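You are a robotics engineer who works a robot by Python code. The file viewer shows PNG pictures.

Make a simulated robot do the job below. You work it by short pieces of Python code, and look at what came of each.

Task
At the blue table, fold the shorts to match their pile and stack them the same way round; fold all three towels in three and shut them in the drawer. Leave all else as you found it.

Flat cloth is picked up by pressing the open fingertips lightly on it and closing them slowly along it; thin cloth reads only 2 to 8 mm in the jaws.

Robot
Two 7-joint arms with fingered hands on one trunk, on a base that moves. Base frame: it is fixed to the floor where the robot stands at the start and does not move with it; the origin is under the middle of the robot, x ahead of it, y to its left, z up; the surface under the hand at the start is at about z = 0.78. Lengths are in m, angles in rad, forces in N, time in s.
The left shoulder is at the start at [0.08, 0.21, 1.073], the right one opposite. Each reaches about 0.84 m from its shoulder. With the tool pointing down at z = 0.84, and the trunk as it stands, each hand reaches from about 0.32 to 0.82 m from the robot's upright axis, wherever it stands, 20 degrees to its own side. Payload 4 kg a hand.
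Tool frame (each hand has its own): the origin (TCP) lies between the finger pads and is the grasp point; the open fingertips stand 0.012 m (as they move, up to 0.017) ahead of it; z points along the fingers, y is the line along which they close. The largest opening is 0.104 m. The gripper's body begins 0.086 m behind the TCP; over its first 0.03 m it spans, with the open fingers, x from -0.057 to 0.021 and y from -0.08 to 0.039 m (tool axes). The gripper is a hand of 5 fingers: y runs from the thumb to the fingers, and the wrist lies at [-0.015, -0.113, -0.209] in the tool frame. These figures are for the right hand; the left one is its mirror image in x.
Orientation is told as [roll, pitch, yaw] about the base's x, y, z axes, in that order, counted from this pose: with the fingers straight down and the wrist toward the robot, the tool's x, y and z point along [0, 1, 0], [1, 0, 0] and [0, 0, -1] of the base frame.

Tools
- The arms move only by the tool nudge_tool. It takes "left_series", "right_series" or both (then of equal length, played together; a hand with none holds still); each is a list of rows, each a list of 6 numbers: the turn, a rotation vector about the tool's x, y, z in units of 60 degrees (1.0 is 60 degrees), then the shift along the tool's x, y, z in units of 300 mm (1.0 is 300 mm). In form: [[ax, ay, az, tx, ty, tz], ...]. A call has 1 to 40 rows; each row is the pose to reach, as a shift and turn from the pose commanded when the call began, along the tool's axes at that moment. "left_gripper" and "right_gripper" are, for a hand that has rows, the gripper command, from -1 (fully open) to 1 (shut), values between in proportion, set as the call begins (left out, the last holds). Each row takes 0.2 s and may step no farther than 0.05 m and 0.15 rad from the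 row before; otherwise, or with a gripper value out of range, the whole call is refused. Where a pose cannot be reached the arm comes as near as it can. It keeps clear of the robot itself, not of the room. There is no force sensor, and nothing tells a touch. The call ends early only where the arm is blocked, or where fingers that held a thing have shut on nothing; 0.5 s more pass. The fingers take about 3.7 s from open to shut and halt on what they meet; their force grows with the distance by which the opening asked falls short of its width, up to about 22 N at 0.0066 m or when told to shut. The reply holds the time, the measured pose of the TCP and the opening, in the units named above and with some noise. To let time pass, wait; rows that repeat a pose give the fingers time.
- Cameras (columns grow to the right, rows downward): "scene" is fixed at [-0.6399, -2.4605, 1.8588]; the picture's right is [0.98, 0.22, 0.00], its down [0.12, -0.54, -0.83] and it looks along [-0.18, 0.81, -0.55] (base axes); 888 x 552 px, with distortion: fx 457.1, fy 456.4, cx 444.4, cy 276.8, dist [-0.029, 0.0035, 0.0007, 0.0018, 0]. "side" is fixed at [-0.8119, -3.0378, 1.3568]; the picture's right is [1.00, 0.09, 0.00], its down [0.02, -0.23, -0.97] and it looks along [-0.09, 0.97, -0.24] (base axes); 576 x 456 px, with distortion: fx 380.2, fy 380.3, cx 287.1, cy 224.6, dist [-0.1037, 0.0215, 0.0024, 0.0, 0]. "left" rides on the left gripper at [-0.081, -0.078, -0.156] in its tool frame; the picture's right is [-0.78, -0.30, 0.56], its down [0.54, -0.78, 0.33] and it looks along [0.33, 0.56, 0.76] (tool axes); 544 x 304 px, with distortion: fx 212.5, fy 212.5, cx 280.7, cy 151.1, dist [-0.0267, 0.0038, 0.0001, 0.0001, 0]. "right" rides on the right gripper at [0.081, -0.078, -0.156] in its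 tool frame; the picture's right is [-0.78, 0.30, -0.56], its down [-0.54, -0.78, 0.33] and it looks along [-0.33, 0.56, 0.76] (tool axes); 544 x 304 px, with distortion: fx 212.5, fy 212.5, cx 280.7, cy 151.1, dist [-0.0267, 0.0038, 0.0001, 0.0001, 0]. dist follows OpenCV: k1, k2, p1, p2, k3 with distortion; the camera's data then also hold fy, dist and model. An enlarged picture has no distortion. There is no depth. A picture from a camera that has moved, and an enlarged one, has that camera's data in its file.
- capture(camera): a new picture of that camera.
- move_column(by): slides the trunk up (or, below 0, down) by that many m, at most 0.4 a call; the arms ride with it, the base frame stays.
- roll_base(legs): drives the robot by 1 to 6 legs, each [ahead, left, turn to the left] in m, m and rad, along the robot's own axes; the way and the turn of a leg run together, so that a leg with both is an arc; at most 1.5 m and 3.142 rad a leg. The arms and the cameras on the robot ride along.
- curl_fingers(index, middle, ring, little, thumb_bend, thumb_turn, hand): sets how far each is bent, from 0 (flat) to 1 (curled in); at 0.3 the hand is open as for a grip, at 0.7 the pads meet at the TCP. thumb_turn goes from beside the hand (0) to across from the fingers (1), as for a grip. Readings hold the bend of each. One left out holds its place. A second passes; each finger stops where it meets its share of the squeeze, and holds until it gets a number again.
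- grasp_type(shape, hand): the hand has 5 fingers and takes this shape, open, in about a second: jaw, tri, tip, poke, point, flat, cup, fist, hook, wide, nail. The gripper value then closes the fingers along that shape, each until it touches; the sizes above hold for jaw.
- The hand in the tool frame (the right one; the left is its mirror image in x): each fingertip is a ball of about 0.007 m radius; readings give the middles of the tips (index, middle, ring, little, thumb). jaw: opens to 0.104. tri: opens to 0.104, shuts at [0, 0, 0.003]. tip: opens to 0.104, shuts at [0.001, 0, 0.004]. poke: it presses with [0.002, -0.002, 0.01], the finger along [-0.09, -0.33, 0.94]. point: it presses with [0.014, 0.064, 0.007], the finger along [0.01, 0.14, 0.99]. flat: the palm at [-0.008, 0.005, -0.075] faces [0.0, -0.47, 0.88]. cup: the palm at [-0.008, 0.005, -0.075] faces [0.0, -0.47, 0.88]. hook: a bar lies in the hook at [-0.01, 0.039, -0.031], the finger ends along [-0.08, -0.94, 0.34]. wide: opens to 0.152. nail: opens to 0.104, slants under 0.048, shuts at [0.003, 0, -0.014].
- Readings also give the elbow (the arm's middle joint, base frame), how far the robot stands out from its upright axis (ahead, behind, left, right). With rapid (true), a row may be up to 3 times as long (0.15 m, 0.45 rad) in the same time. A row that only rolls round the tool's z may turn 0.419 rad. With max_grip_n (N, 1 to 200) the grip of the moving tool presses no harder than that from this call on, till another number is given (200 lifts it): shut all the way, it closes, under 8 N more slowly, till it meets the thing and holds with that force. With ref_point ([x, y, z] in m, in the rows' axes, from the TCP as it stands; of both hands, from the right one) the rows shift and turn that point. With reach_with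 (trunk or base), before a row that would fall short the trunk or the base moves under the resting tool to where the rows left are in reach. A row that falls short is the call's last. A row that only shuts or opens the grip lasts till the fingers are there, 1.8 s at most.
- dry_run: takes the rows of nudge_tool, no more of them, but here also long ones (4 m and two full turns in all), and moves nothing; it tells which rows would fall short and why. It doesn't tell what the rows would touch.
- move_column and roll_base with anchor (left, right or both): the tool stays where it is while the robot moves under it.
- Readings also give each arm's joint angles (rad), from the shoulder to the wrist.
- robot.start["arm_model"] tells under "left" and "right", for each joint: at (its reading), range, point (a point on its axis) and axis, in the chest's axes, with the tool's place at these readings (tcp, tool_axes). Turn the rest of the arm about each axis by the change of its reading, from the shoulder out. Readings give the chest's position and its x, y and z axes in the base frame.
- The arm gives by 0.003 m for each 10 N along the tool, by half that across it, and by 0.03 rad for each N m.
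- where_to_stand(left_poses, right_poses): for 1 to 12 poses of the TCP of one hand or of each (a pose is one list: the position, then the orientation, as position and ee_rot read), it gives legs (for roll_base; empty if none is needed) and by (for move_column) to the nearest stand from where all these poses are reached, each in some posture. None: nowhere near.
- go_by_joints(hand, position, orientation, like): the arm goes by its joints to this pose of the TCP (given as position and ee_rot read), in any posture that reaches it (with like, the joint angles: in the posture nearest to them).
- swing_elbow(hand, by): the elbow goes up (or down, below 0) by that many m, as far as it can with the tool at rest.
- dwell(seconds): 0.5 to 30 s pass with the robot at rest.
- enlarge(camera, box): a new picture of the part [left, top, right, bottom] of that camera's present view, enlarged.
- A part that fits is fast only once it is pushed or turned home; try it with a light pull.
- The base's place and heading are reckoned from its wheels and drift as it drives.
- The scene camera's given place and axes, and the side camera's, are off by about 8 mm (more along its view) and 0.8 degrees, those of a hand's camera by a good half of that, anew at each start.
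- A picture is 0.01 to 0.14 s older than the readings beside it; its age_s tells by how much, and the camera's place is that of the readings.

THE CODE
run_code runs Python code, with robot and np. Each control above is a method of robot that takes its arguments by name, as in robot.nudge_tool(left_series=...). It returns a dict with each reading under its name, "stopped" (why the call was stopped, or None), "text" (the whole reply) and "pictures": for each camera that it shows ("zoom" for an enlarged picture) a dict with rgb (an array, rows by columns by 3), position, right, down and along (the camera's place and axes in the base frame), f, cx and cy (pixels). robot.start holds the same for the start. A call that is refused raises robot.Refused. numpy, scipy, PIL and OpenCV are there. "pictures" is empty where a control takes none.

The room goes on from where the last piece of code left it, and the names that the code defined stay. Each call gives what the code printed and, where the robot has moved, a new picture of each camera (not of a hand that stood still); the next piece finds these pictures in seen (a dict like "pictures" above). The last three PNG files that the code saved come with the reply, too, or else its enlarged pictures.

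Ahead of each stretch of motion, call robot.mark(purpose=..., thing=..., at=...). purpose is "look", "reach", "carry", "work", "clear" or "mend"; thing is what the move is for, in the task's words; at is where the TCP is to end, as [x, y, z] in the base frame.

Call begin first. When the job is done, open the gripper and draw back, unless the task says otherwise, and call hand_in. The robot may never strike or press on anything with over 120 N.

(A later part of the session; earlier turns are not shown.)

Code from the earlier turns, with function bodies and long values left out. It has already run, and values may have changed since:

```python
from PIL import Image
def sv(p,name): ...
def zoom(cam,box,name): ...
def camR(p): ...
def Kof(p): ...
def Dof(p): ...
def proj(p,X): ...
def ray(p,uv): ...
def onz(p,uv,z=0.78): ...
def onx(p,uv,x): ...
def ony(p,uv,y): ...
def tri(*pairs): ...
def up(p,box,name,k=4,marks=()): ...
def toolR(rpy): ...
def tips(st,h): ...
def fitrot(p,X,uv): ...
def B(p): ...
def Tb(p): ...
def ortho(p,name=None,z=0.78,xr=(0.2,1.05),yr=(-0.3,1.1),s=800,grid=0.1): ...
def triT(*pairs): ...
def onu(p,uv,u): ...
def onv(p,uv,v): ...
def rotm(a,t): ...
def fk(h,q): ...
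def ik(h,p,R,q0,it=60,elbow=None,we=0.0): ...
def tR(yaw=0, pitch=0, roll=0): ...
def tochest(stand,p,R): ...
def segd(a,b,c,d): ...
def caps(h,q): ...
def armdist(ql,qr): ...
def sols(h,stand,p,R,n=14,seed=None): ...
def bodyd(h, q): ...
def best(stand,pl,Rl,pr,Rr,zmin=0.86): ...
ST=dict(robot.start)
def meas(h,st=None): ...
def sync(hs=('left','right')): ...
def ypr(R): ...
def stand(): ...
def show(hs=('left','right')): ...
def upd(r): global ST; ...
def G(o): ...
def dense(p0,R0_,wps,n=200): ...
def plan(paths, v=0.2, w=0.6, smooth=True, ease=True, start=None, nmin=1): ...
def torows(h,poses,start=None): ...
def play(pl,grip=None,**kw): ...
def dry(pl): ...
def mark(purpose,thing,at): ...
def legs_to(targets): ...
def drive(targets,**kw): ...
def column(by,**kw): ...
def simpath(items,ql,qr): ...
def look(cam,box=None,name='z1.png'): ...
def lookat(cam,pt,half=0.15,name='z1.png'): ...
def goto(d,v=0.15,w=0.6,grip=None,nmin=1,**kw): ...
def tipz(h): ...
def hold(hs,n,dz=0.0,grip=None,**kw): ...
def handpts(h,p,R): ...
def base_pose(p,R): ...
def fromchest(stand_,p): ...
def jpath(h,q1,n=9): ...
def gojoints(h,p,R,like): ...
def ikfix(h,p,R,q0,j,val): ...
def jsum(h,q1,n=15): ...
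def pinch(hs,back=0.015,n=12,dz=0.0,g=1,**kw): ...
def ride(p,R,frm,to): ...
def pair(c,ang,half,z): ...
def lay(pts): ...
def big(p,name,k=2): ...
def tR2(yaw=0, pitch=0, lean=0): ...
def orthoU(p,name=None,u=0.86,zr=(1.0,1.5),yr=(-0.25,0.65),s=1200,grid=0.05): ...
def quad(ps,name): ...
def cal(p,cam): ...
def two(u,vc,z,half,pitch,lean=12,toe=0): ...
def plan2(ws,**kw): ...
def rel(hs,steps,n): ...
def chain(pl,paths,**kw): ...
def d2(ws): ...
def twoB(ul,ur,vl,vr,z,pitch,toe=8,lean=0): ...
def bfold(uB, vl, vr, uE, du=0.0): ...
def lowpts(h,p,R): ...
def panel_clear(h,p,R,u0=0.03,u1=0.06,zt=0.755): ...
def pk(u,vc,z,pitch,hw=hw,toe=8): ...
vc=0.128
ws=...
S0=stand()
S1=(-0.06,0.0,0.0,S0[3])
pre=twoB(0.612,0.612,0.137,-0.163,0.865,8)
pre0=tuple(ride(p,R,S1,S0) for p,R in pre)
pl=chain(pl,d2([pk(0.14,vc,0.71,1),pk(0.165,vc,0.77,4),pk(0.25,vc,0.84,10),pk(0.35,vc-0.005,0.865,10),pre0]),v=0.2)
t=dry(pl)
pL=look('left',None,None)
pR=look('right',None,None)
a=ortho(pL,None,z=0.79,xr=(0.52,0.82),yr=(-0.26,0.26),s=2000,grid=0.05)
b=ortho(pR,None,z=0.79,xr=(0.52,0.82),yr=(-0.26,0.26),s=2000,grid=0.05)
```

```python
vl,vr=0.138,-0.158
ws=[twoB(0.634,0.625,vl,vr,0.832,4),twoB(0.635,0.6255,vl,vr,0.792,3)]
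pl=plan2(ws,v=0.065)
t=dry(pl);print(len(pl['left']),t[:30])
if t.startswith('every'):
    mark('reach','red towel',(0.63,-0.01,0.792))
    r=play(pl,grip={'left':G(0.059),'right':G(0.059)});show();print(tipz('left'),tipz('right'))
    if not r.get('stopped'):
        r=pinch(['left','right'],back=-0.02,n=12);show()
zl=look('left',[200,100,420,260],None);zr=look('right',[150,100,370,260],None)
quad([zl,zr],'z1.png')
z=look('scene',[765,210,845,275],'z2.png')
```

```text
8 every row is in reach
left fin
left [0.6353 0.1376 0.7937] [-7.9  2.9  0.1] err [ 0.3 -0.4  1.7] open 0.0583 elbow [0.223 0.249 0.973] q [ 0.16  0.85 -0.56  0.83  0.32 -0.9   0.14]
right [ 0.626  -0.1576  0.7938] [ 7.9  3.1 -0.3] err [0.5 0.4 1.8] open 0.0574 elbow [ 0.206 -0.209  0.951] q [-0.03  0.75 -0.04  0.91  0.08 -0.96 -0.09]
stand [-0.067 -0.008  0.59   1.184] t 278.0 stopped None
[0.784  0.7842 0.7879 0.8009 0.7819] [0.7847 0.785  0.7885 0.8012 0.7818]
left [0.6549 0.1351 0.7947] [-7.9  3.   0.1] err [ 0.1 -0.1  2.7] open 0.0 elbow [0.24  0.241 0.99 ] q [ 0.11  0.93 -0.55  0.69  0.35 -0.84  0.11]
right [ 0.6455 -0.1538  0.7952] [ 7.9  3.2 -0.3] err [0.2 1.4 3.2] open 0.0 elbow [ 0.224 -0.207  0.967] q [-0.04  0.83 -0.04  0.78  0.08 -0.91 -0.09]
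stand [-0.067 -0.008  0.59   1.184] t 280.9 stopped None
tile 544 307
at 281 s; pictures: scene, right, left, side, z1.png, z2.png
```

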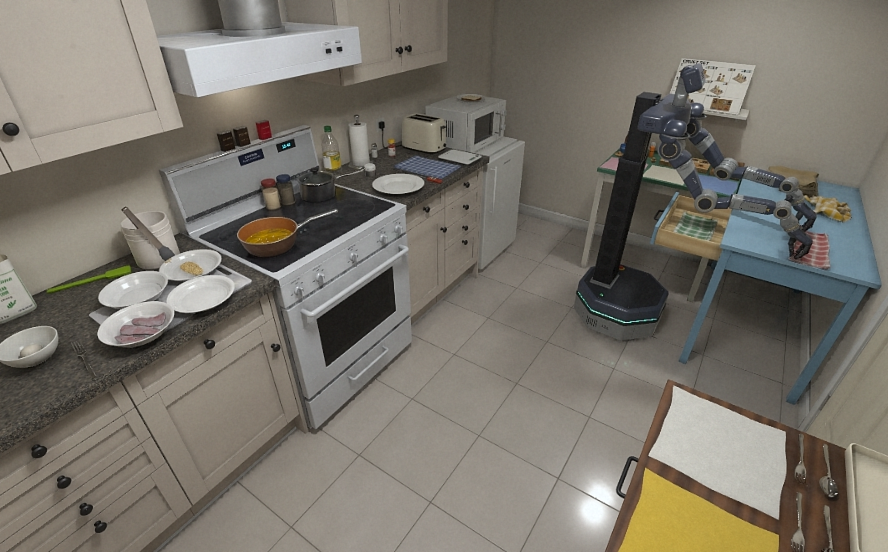

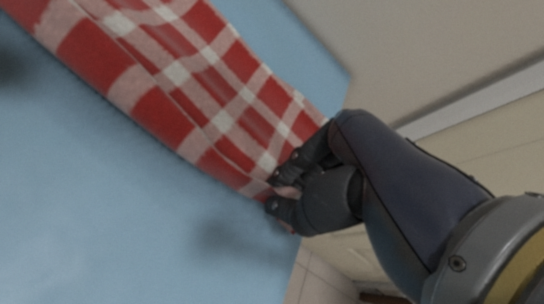

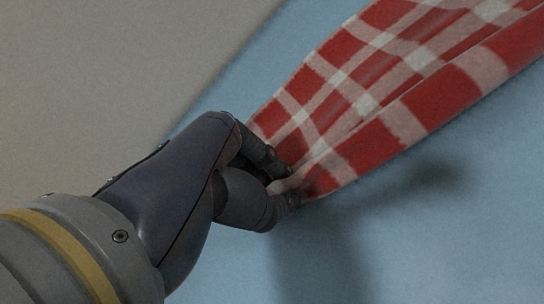

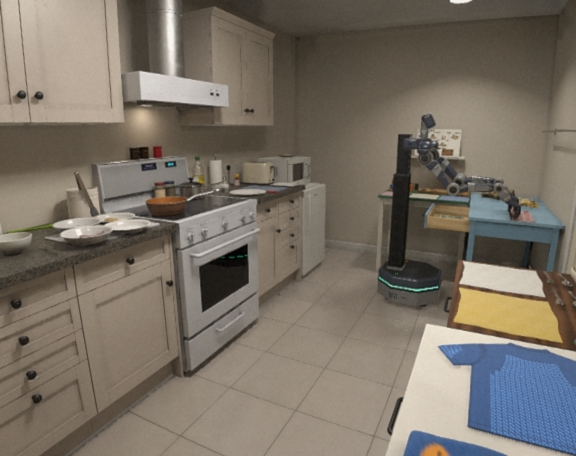

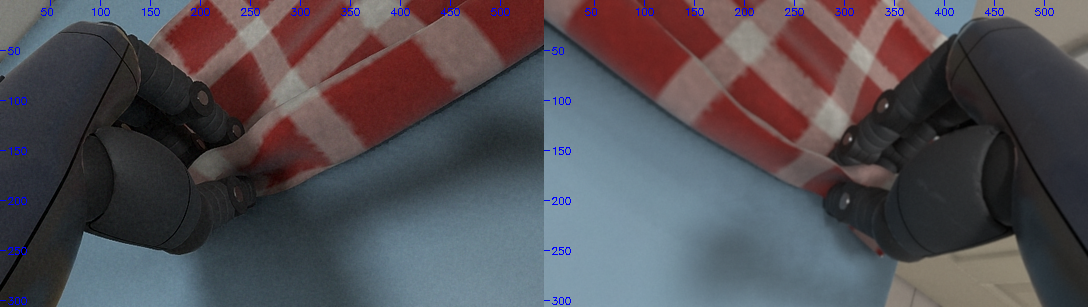

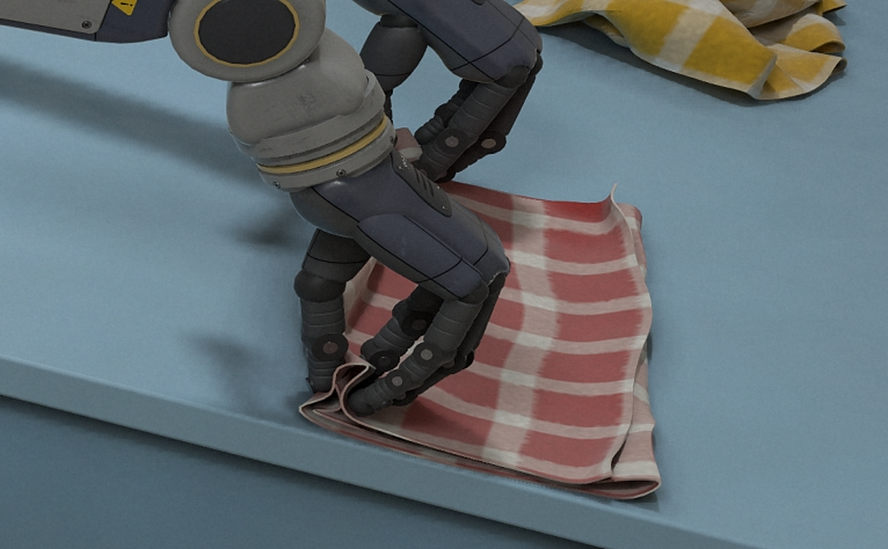

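```python
z=look('scene',[785,240,815,265],'z1.png');zs=look('side',[500,200,540,232],'z2.png')
```

```text
at 281 s; pictures: z1.png, z2.png
```

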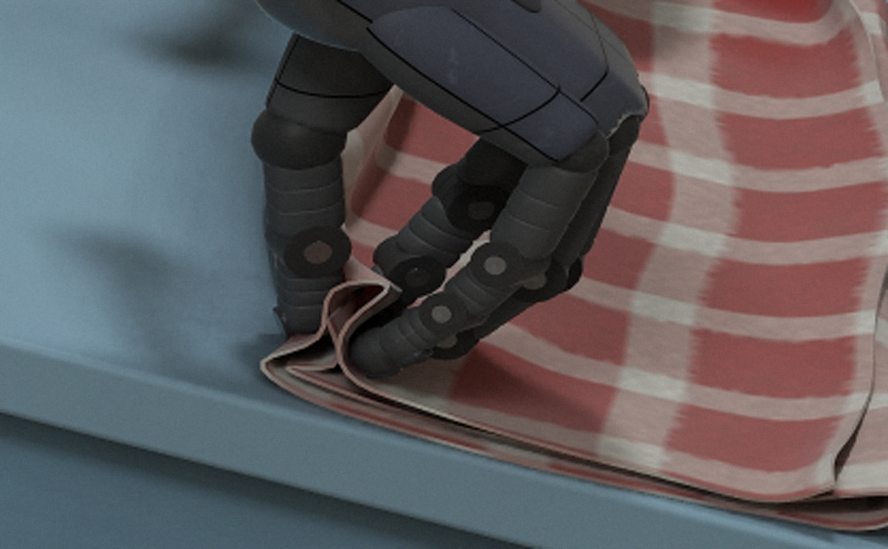

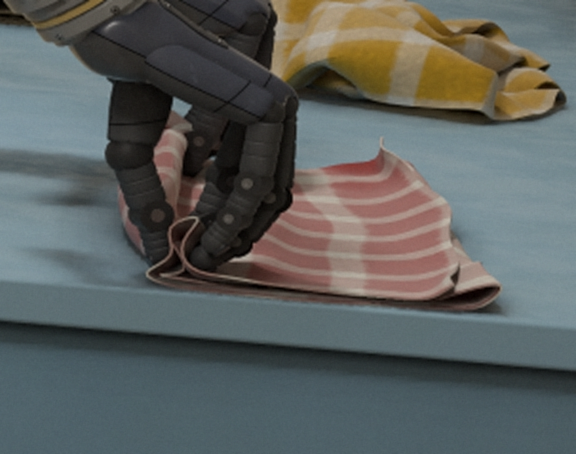

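```python
print('corner',Tb(onz(z,(265,370),0.786)).round(3),onv(z,(265,370),-0.195),onv(z,(385,288),-0.19),onv(z,(290,372),-0.195),onv(z,(337,367),-0.19))
pL=look('left',None,None);pR=look('right',None,None)
a=ortho(pL,None,z=0.787,xr=(0.55,0.82),yr=(-0.26,0.26),s=2000,grid=0.05);b=ortho(pR,None,z=0.787,xr=(0.55,0.82),yr=(-0.26,0.26),s=2000,grid=0.05)
Image.fromarray(np.vstack([a,b])).save('z3.png')
z2=look('scene',[770,210,850,280],None)
ortho(z2,'z2.png',z=0.787,xr=(0.55,0.82),yr=(-0.26,0.26),s=2000,grid=0.05)
print(Tb(tips(ST,'right')).round(3));print(Tb(tips(ST,'left')).round(3))
```

```text
corner [ 0.619 -0.207  0.786] [ 0.62  -0.195  0.781] [ 0.638 -0.19   0.812] [ 0.626 -0.195  0.782] [ 0.637 -0.19   0.785]
[[ 0.646 -0.146  0.791]
 [ 0.65  -0.166  0.791]
 [ 0.649 -0.181  0.794]
 [ 0.652 -0.197  0.808]
 [ 0.633 -0.156  0.791]]
[[0.657 0.125 0.792]
 [0.658 0.147 0.792]
 [0.658 0.163 0.795]
 [0.662 0.177 0.807]
 [0.643 0.134 0.791]]
at 281 s; pictures: z3.png, z2.png
```

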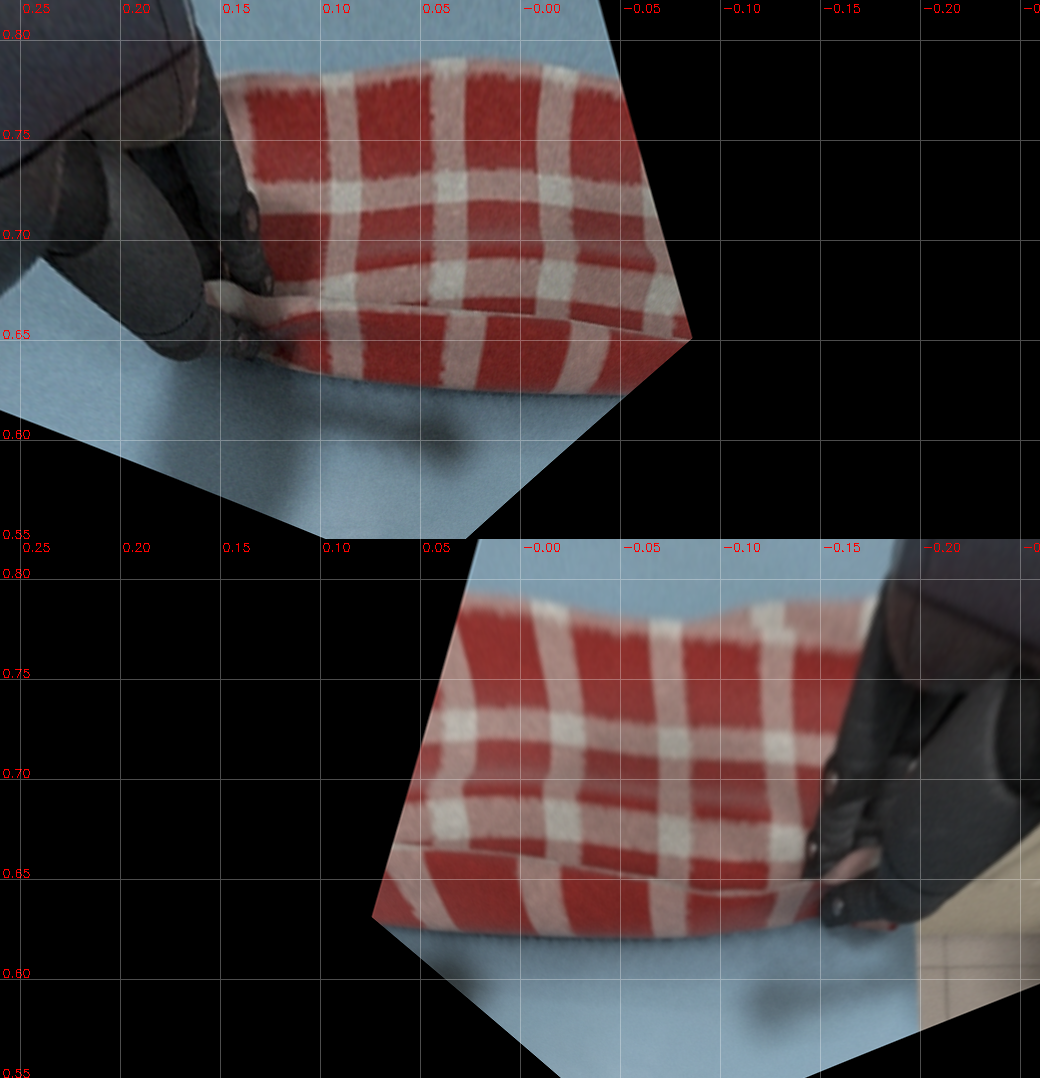

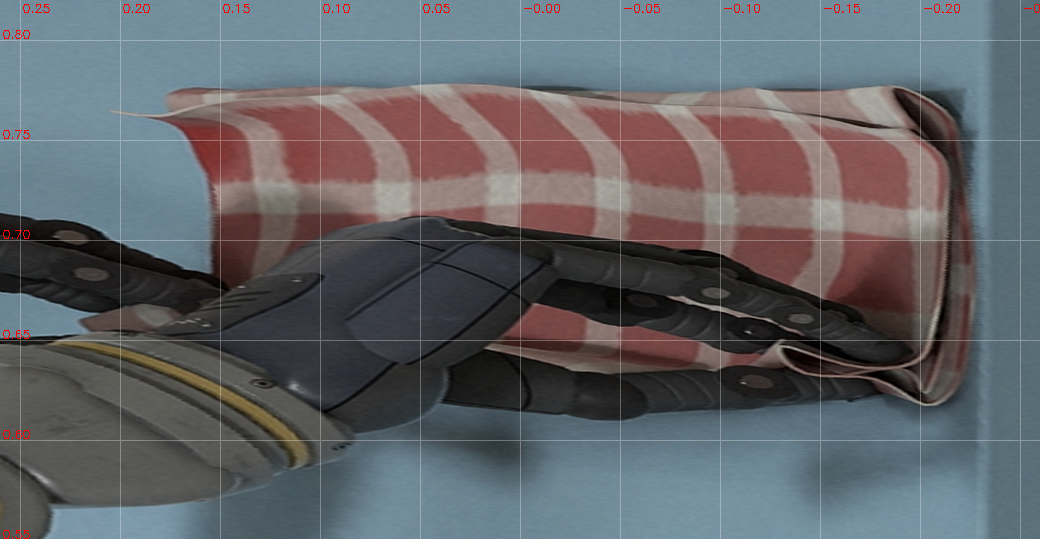

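```python
vl,vr=0.1365,-0.1565
ws=[twoB(0.655,0.648,vl,vr,0.82,3),twoB(0.655,0.652,vl+0.003,vr+0.003,0.858,4)]
pl=plan2(ws,v=0.08)
t=dry(pl);print(len(pl['left']),t[:30])
if t.startswith('every'):
    mark('carry','red towel',(0.15,0.128,0.695))
    r=play(pl);show()
z=look('scene',[775,215,835,272],'z1.png');zs=look('side',[495,192,545,232],'z2.png')
```

```text
6 every row is in reach
left fin
left [0.6555 0.1394 0.8582] [-7.9  4.1  0. ] err [ 0.5 -0.1  0.2] open 0.0 elbow [0.244 0.251 0.996] q [ 0.15  0.96 -0.53  0.86  0.35 -1.01  0.12]
right [ 0.6528 -0.1532  0.8577] [7.9 4.1 0. ] err [ 0.8  0.3 -0.3] open 0.0 elbow [ 0.235 -0.207  0.979] q [-0.04  0.89 -0.04  0.89  0.08 -1.06 -0.08]
stand [-0.067 -0.008  0.59   1.184] t 283.6 stopped None
at 284 s; pictures: scene, right, left, side, z1.png, z2.png
```

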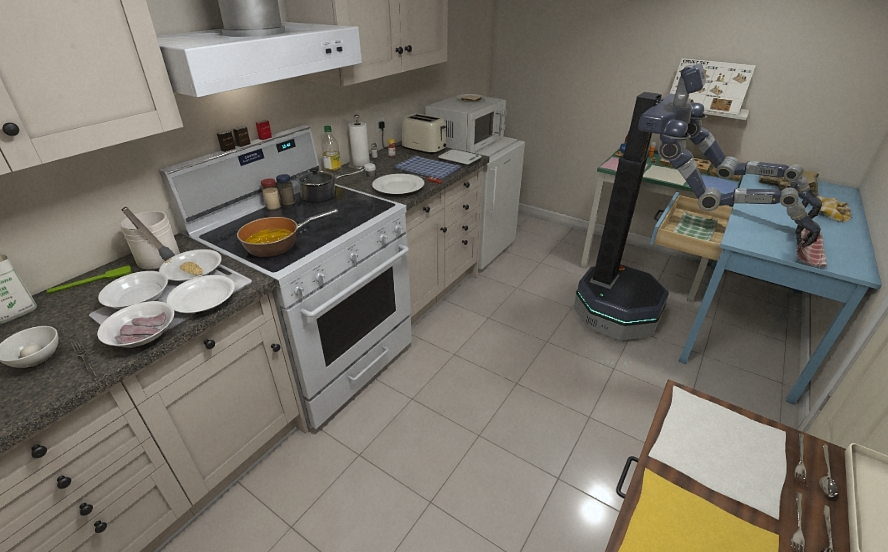

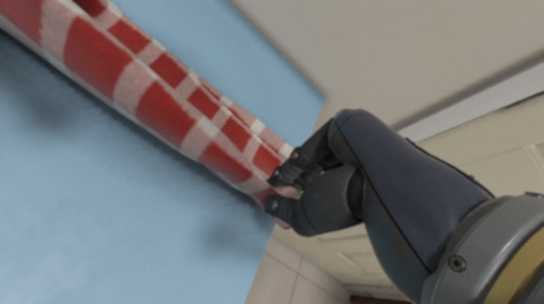

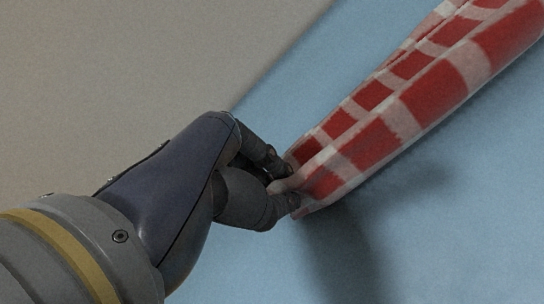

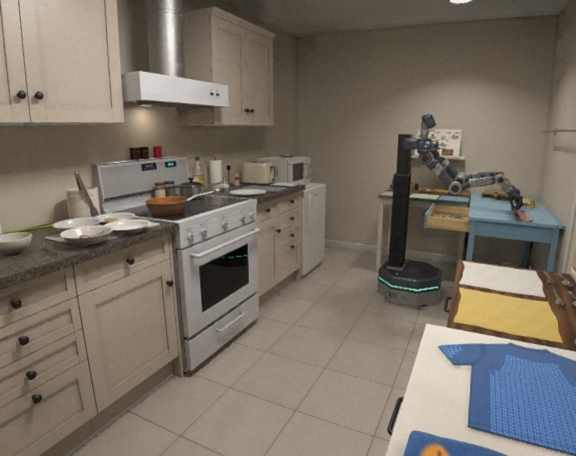

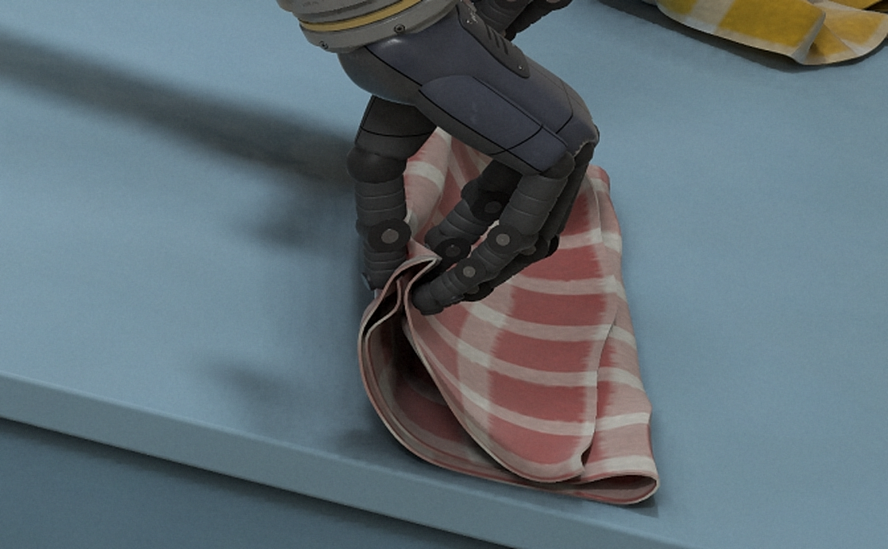

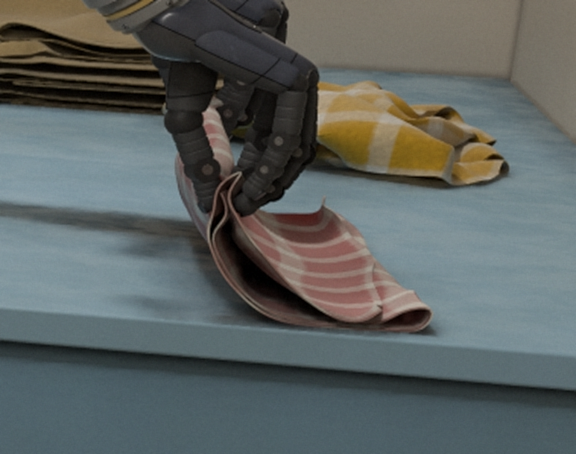

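```python
hw=0.1465
def pk(u,vc,z,pitch,toe=8): return twoB(u,u,vc+hw,vc-hw,z,pitch,toe=toe)
S0=stand();S1=(-0.21,0.128,0.0,S0[3])
end=tuple(ride(np.array(p),R,S1,S0) for p,R in pk(0.295,0.128,0.96,16))
ws=[pk(0.64,-0.006,0.92,8),pk(0.56,-0.005,0.96,13),end]
pl=plan2(ws,v=0.14)
t=dry(pl);print(len(pl['left']),t[:30])
if t.startswith('every'):
    r=play(pl)
    if not r.get('stopped'):
        r=drive([S1[:3]])
    show()
z=look('scene',[660,150,790,270],'z1.png');zs=look('side',[420,170,500,234],'z2.png')
pL=look('left',None,None);pR=look('right',None,None)
a=ortho(pL,None,z=0.664,xr=(0.0,0.45),yr=(-0.2,0.45),s=1200,grid=0.05);b=ortho(pR,None,z=0.664,xr=(0.0,0.45),yr=(-0.2,0.45),s=1200,grid=0.05)
Image.fromarray(np.hstack([a,b])).save('z3.png')
```

```text
11 every row is in reach
left fin
left [0.297  0.2726 0.9604] [-7.8 16.1 -0. ] err [0. 0. 0.] open 0.0 elbow [-0.043  0.39   0.899] q [ 0.46  0.39 -0.65  2.1   0.13 -1.48  0.18]
right [ 0.2985 -0.02    0.9594] [ 8.1 15.8  0.2] err [0. 0. 0.] open 0.0 elbow [-0.049 -0.081  0.893] q [-0.05  0.33 -0.06  2.09  0.05 -1.49 -0.01]
stand [-0.206  0.126 -0.1    1.183] t 288.6 stopped None
at 290 s; pictures: scene, right, left, side, z1.png, z2.png, z3.png
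```

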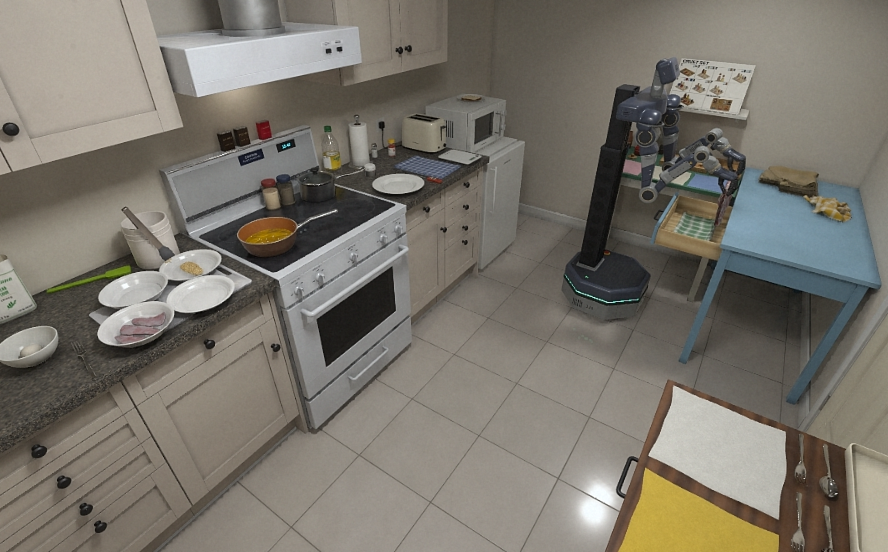

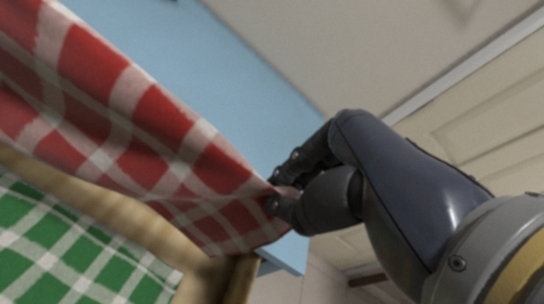

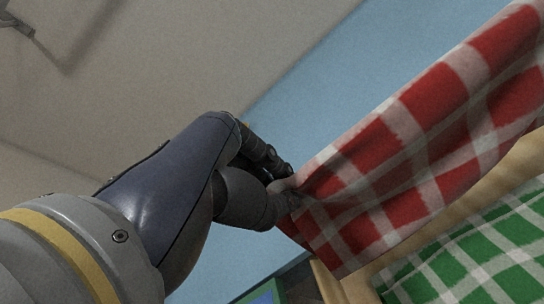

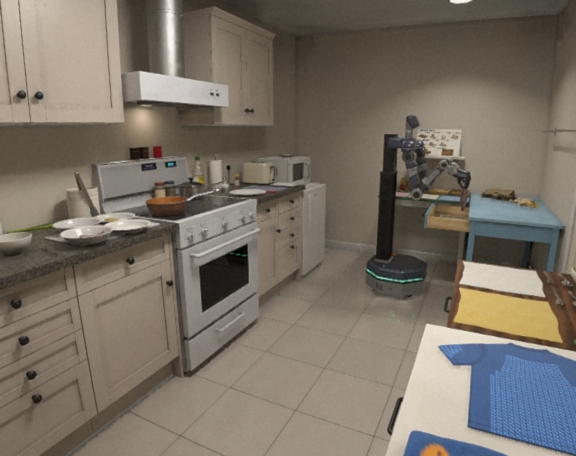

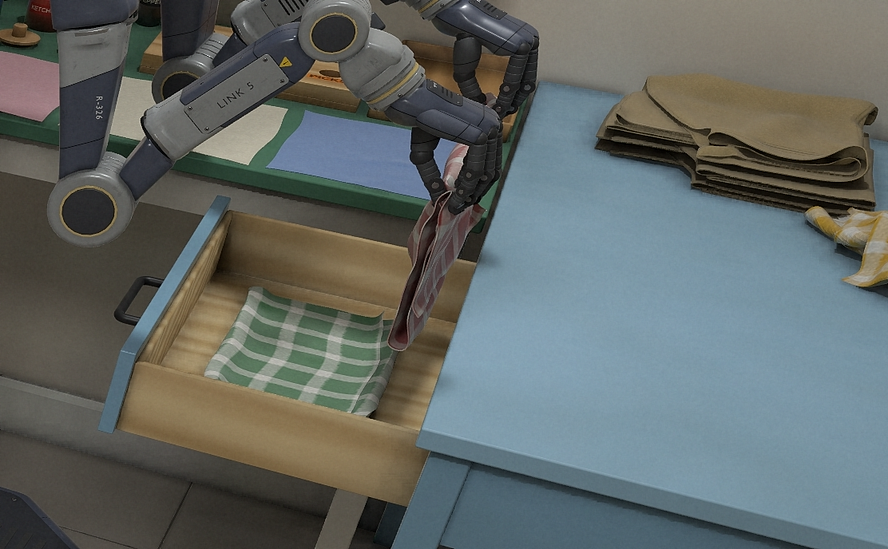

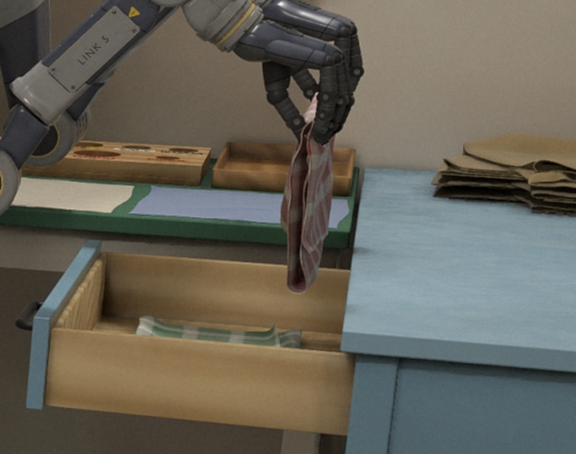

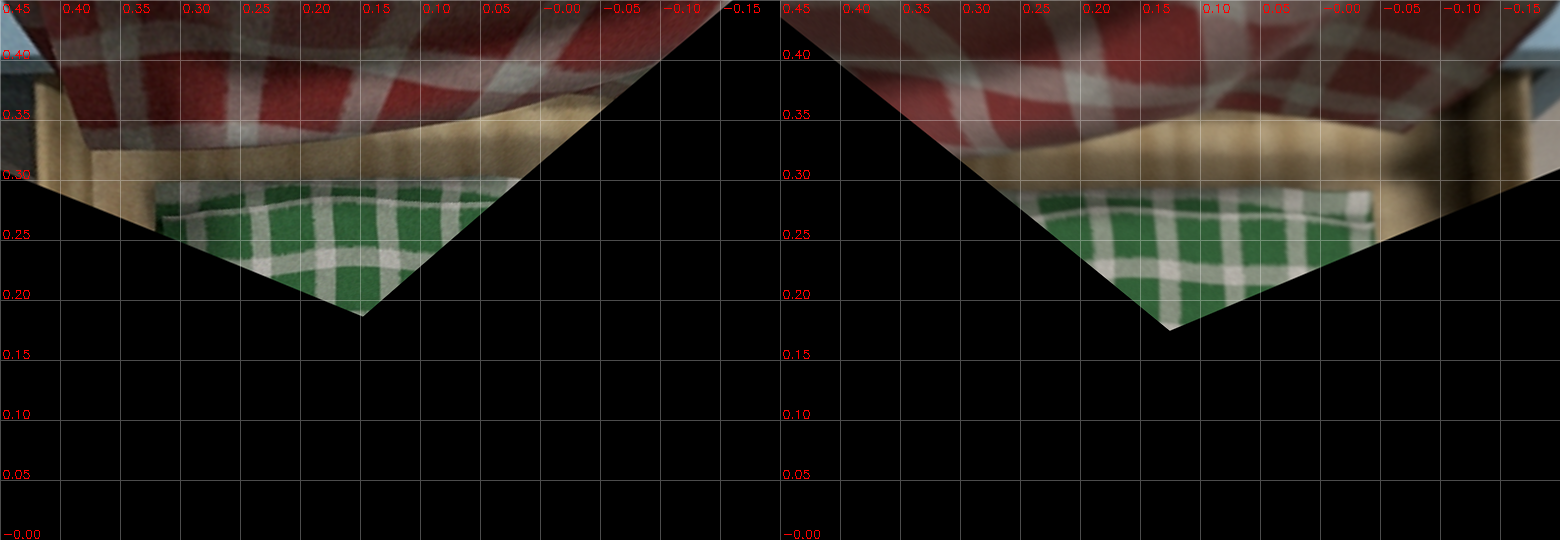

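```python
vc=0.135
ws=[pk(0.303,0.131,0.90,14),pk(0.319,vc,0.842,10),pk(0.285,vc,0.82,6),pk(0.23,vc,0.778,3),pk(0.185,vc,0.73,2),pk(0.155,vc,0.697,2)]
pl=plan2(ws,v=0.12)
t=dry(pl);print(len(pl['left']),t[:30])
if t.startswith('every'):
    r=play(pl);show()
z=look('scene',[650,170,750,260],'z1.png');zs=look('side',[415,180,485,236],'z2.png')
pL=look('left',None,None);pR=look('right',None,None)
a=ortho(pL,None,z=0.672,xr=(0.0,0.4),yr=(-0.15,0.4),s=1200,grid=0.05);b=ortho(pR,None,z=0.672,xr=(0.0,0.4),yr=(-0.15,0.4),s=1200,grid=0.05)
Image.fromarray(np.hstack([a,b])).save('z3.png')
```

```text
16 every row is in reach
left fin
left [0.1543 0.2817 0.6968] [-8.   1.9  0.2] err [-0.7  0.2 -0.2] open 0.0 elbow [-0.26   0.263  0.923] q [ 0.55 -0.47 -0.41  1.87  0.07 -0.79 -0.41]
right [ 0.1541 -0.0116  0.6973] [8.1 2.2 0.3] err [-0.9 -0.1  0.3] open 0.0 elbow [-0.26  -0.097  0.914] q [-0.09 -0.4  -0.1   1.86 -0.06 -0.78  0.05]
stand [-0.206  0.126 -0.1    1.183] t 294.4 stopped None
at 295 s; pictures: scene, right, left, side, z1.png, z2.png, z3.png
```

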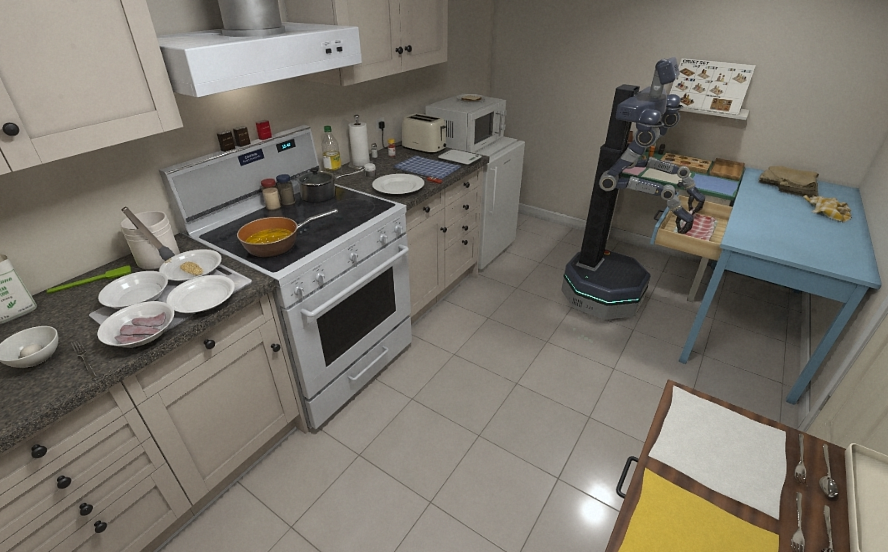

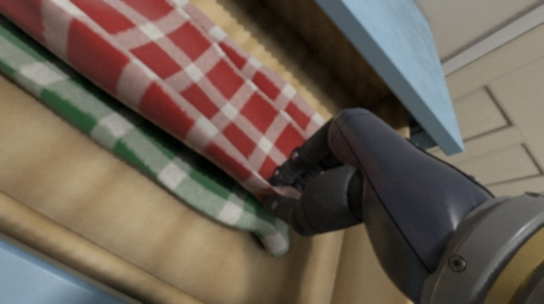

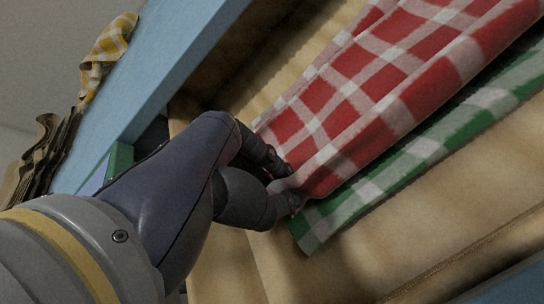

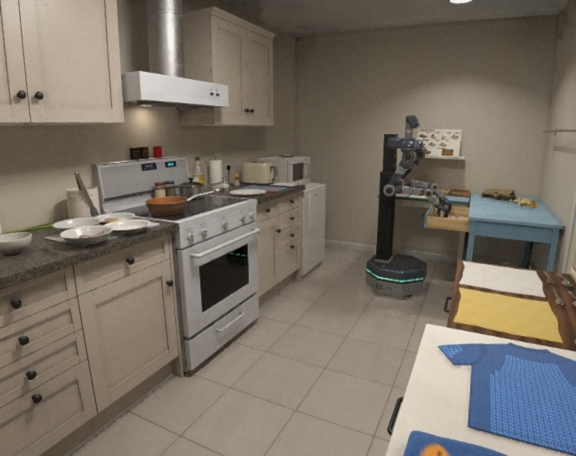

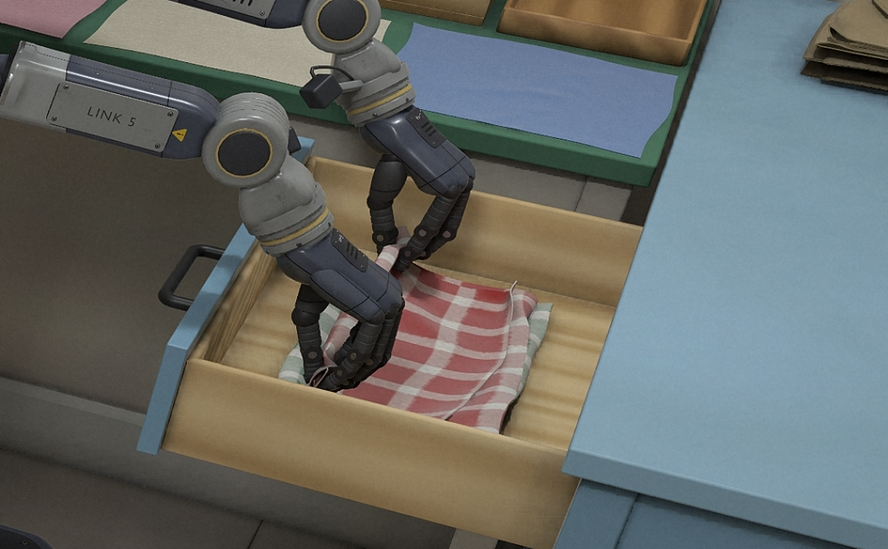

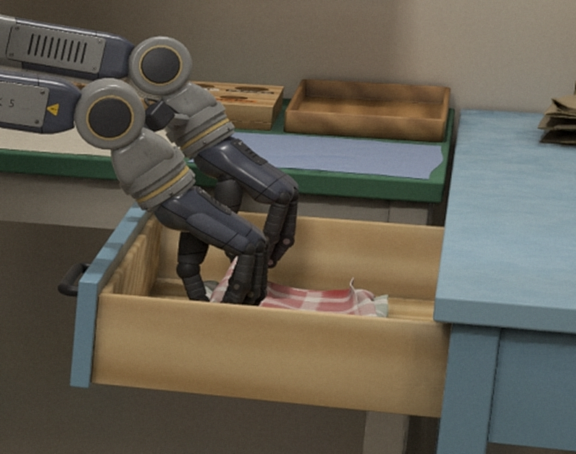

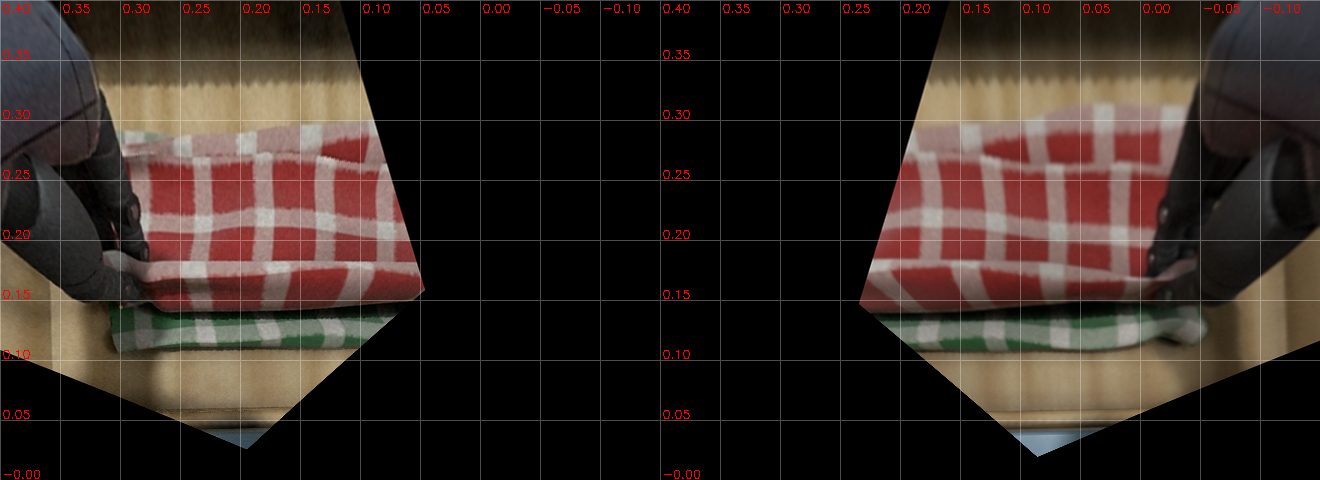

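```python
pl=rel(['left','right'],(-0.004,0,0.0),5)
pl=chain(pl,d2([pk(0.15,vc,0.725,1),pk(0.17,vc,0.775,5)]),v=0.12)
t=dry(pl);print(len(pl['left']),t[:30])
if t.startswith('every'):
    mark('clear','red towel',(0.17,0.135,0.775))
    r=play(pl,grip={'left':G(0.048),'right':G(0.048)});show()
z=look('scene',[660,185,740,255],'z1.png');zs=look('side',[425,190,480,234],'z2.png')
pL=look('left',None,None);pR=look('right',None,None)
a=ortho(pL,None,z=0.672,xr=(0.05,0.35),yr=(-0.12,0.38),s=2000,grid=0.05);b=ortho(pR,None,z=0.672,xr=(0.05,0.35),yr=(-0.12,0.38),s=2000,grid=0.05)
Image.fromarray(np.vstack([a,b])).save('z3.png')
```

```text
10 every row is in reach
left fin
left [0.1701 0.2816 0.7739] [-7.9  4.9  0.1] err [ 0.1  0.1 -1.1] open 0.0471 elbow [-0.251  0.271  0.917] q [ 0.55 -0.43 -0.47  2.08  0.02 -0.99 -0.33]
right [ 0.169  -0.0118  0.7752] [ 8.1  4.8 -0.1] err [-1.  -0.3  0.2] open 0.0479 elbow [-0.247 -0.096  0.908] q [-0.09 -0.35 -0.11  2.08 -0.07 -1.    0.04]
stand [-0.206  0.126 -0.1    1.183] t 298.4 stopped None
at 298 s; pictures: scene, right, left, side, z1.png, z2.png, z3.png
```

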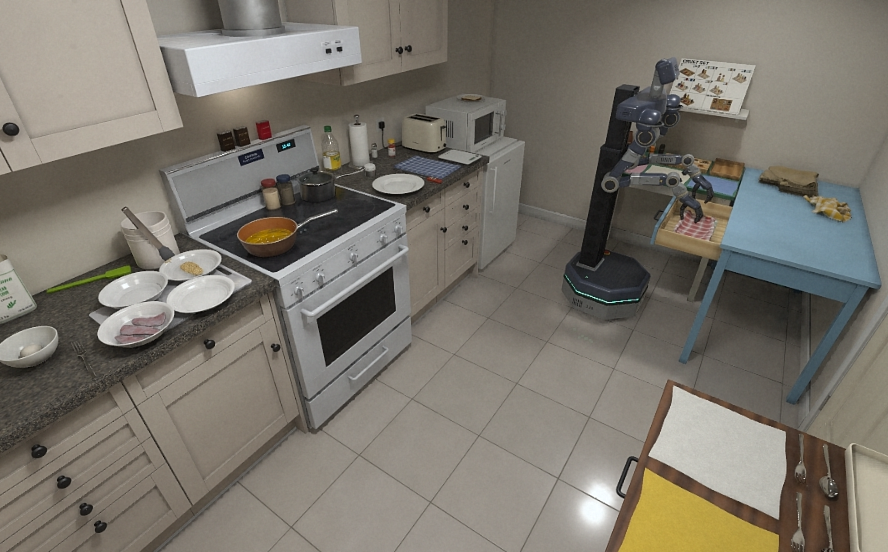

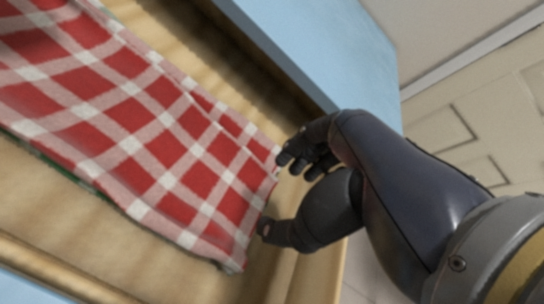

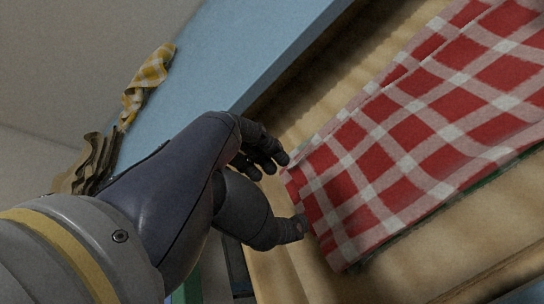

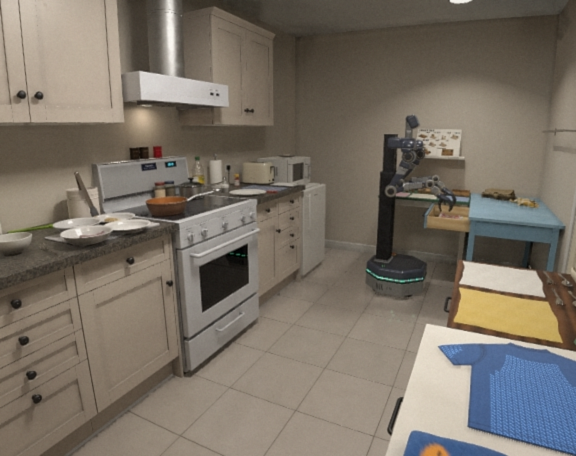

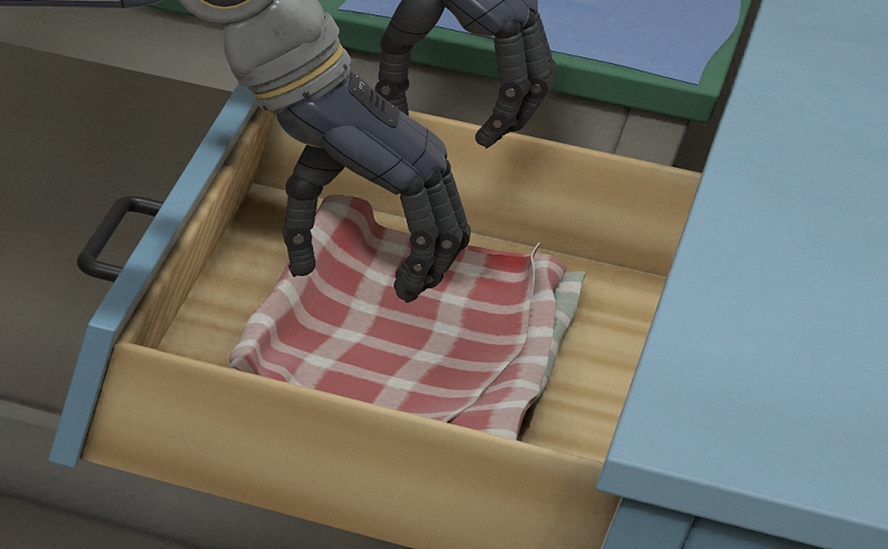

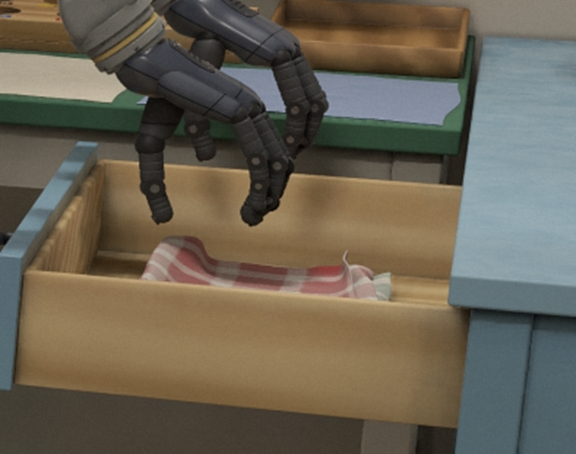

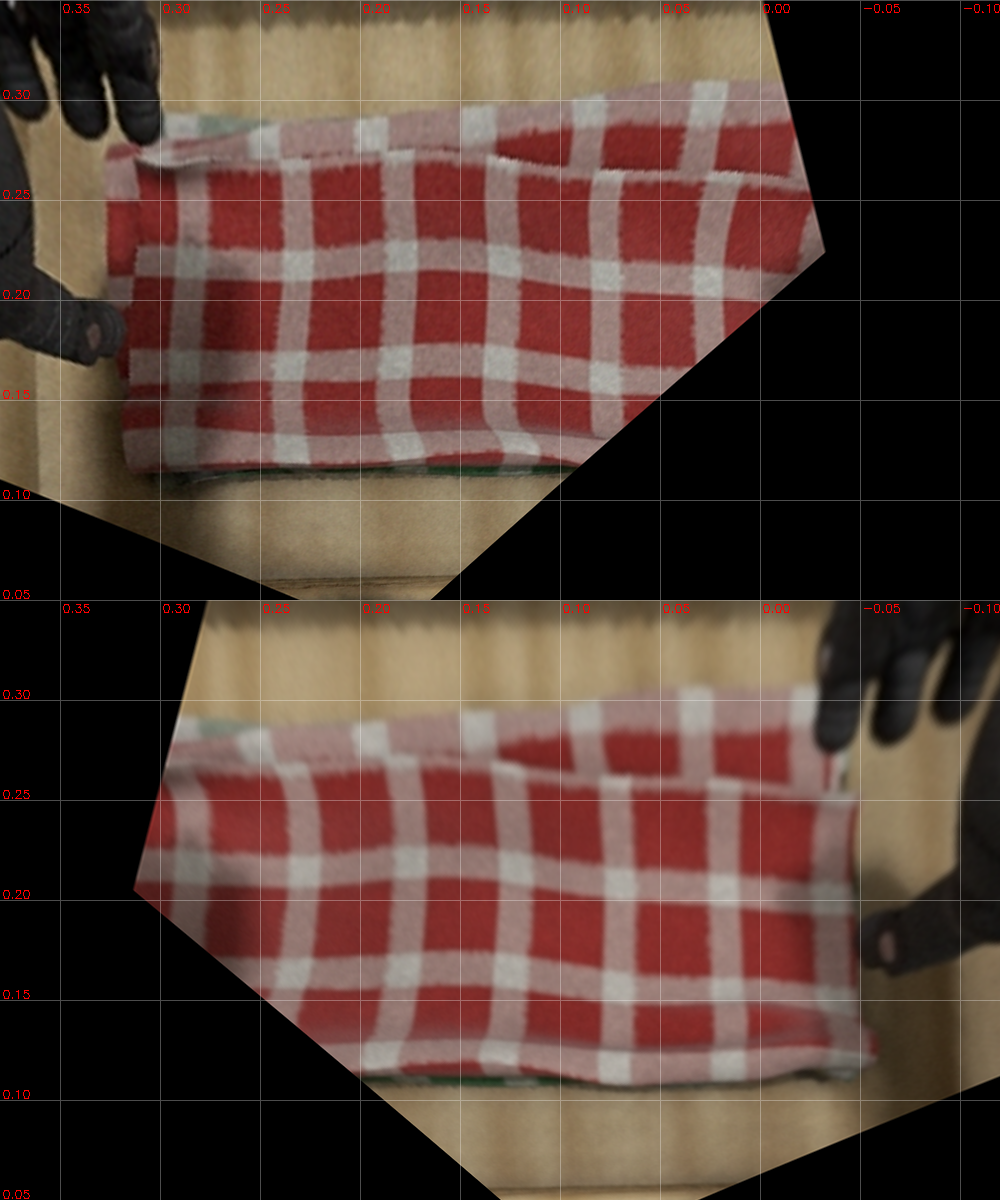

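```python
S0=stand();S1=(0.0,0.285,0.0,S0[3])
pre=(((0.70,0.50,0.90),tR(-8,12,0)),((0.60,0.20,0.90),tR(8,15,0)))
pre0=tuple(ride(np.array(p),R,S1,S0) for p,R in pre)
pl=plan2([pk(0.24,vc+0.003,0.84,10),(((0.36,0.31,0.885),tR(-8,12,0)),((0.32,0.015,0.885),tR(8,14,0))),pre0],v=0.22)
t=dry(pl);print(len(pl['left']),t[:30])
if t.startswith('every'):
    mark('reach','yellow towel',(0.70,0.50,0.90))
    r=play(pl)
    if not r.get('stopped'):
        r=drive([S1[:3]])
    show()
z=look('scene',[795,180,860,235],'z1.png');zs=look('side',[500,185,545,221],'z2.png')
zl=look('left',[170,60,420,260],None);zr=look('right',[20,0,230,130],None)
quad([zl,zr],'z3.png')
```

```text
10 every row is in reach
left fin
left [0.6978 0.4943 0.8996] [-8.2 11.9  0. ] err [0. 0. 0.] open 0.0471 elbow [0.27  0.577 0.968] q [ 0.37  0.83 -0.52  1.17  0.4  -1.04 -0.  ]
right [0.5959 0.1952 0.9007] [ 7.9 14.9  0.2] err [0. 0. 0.] open 0.0479 elbow [0.194 0.086 0.907] q [-0.14  0.47 -0.13  1.63 -0.05 -1.19  0.14]
stand [-0.004  0.284 -0.33   1.183] t 303.3 stopped None
tile 544 307
at 303 s; pictures: scene, right, left, side, z1.png, z2.png, z3.png
```

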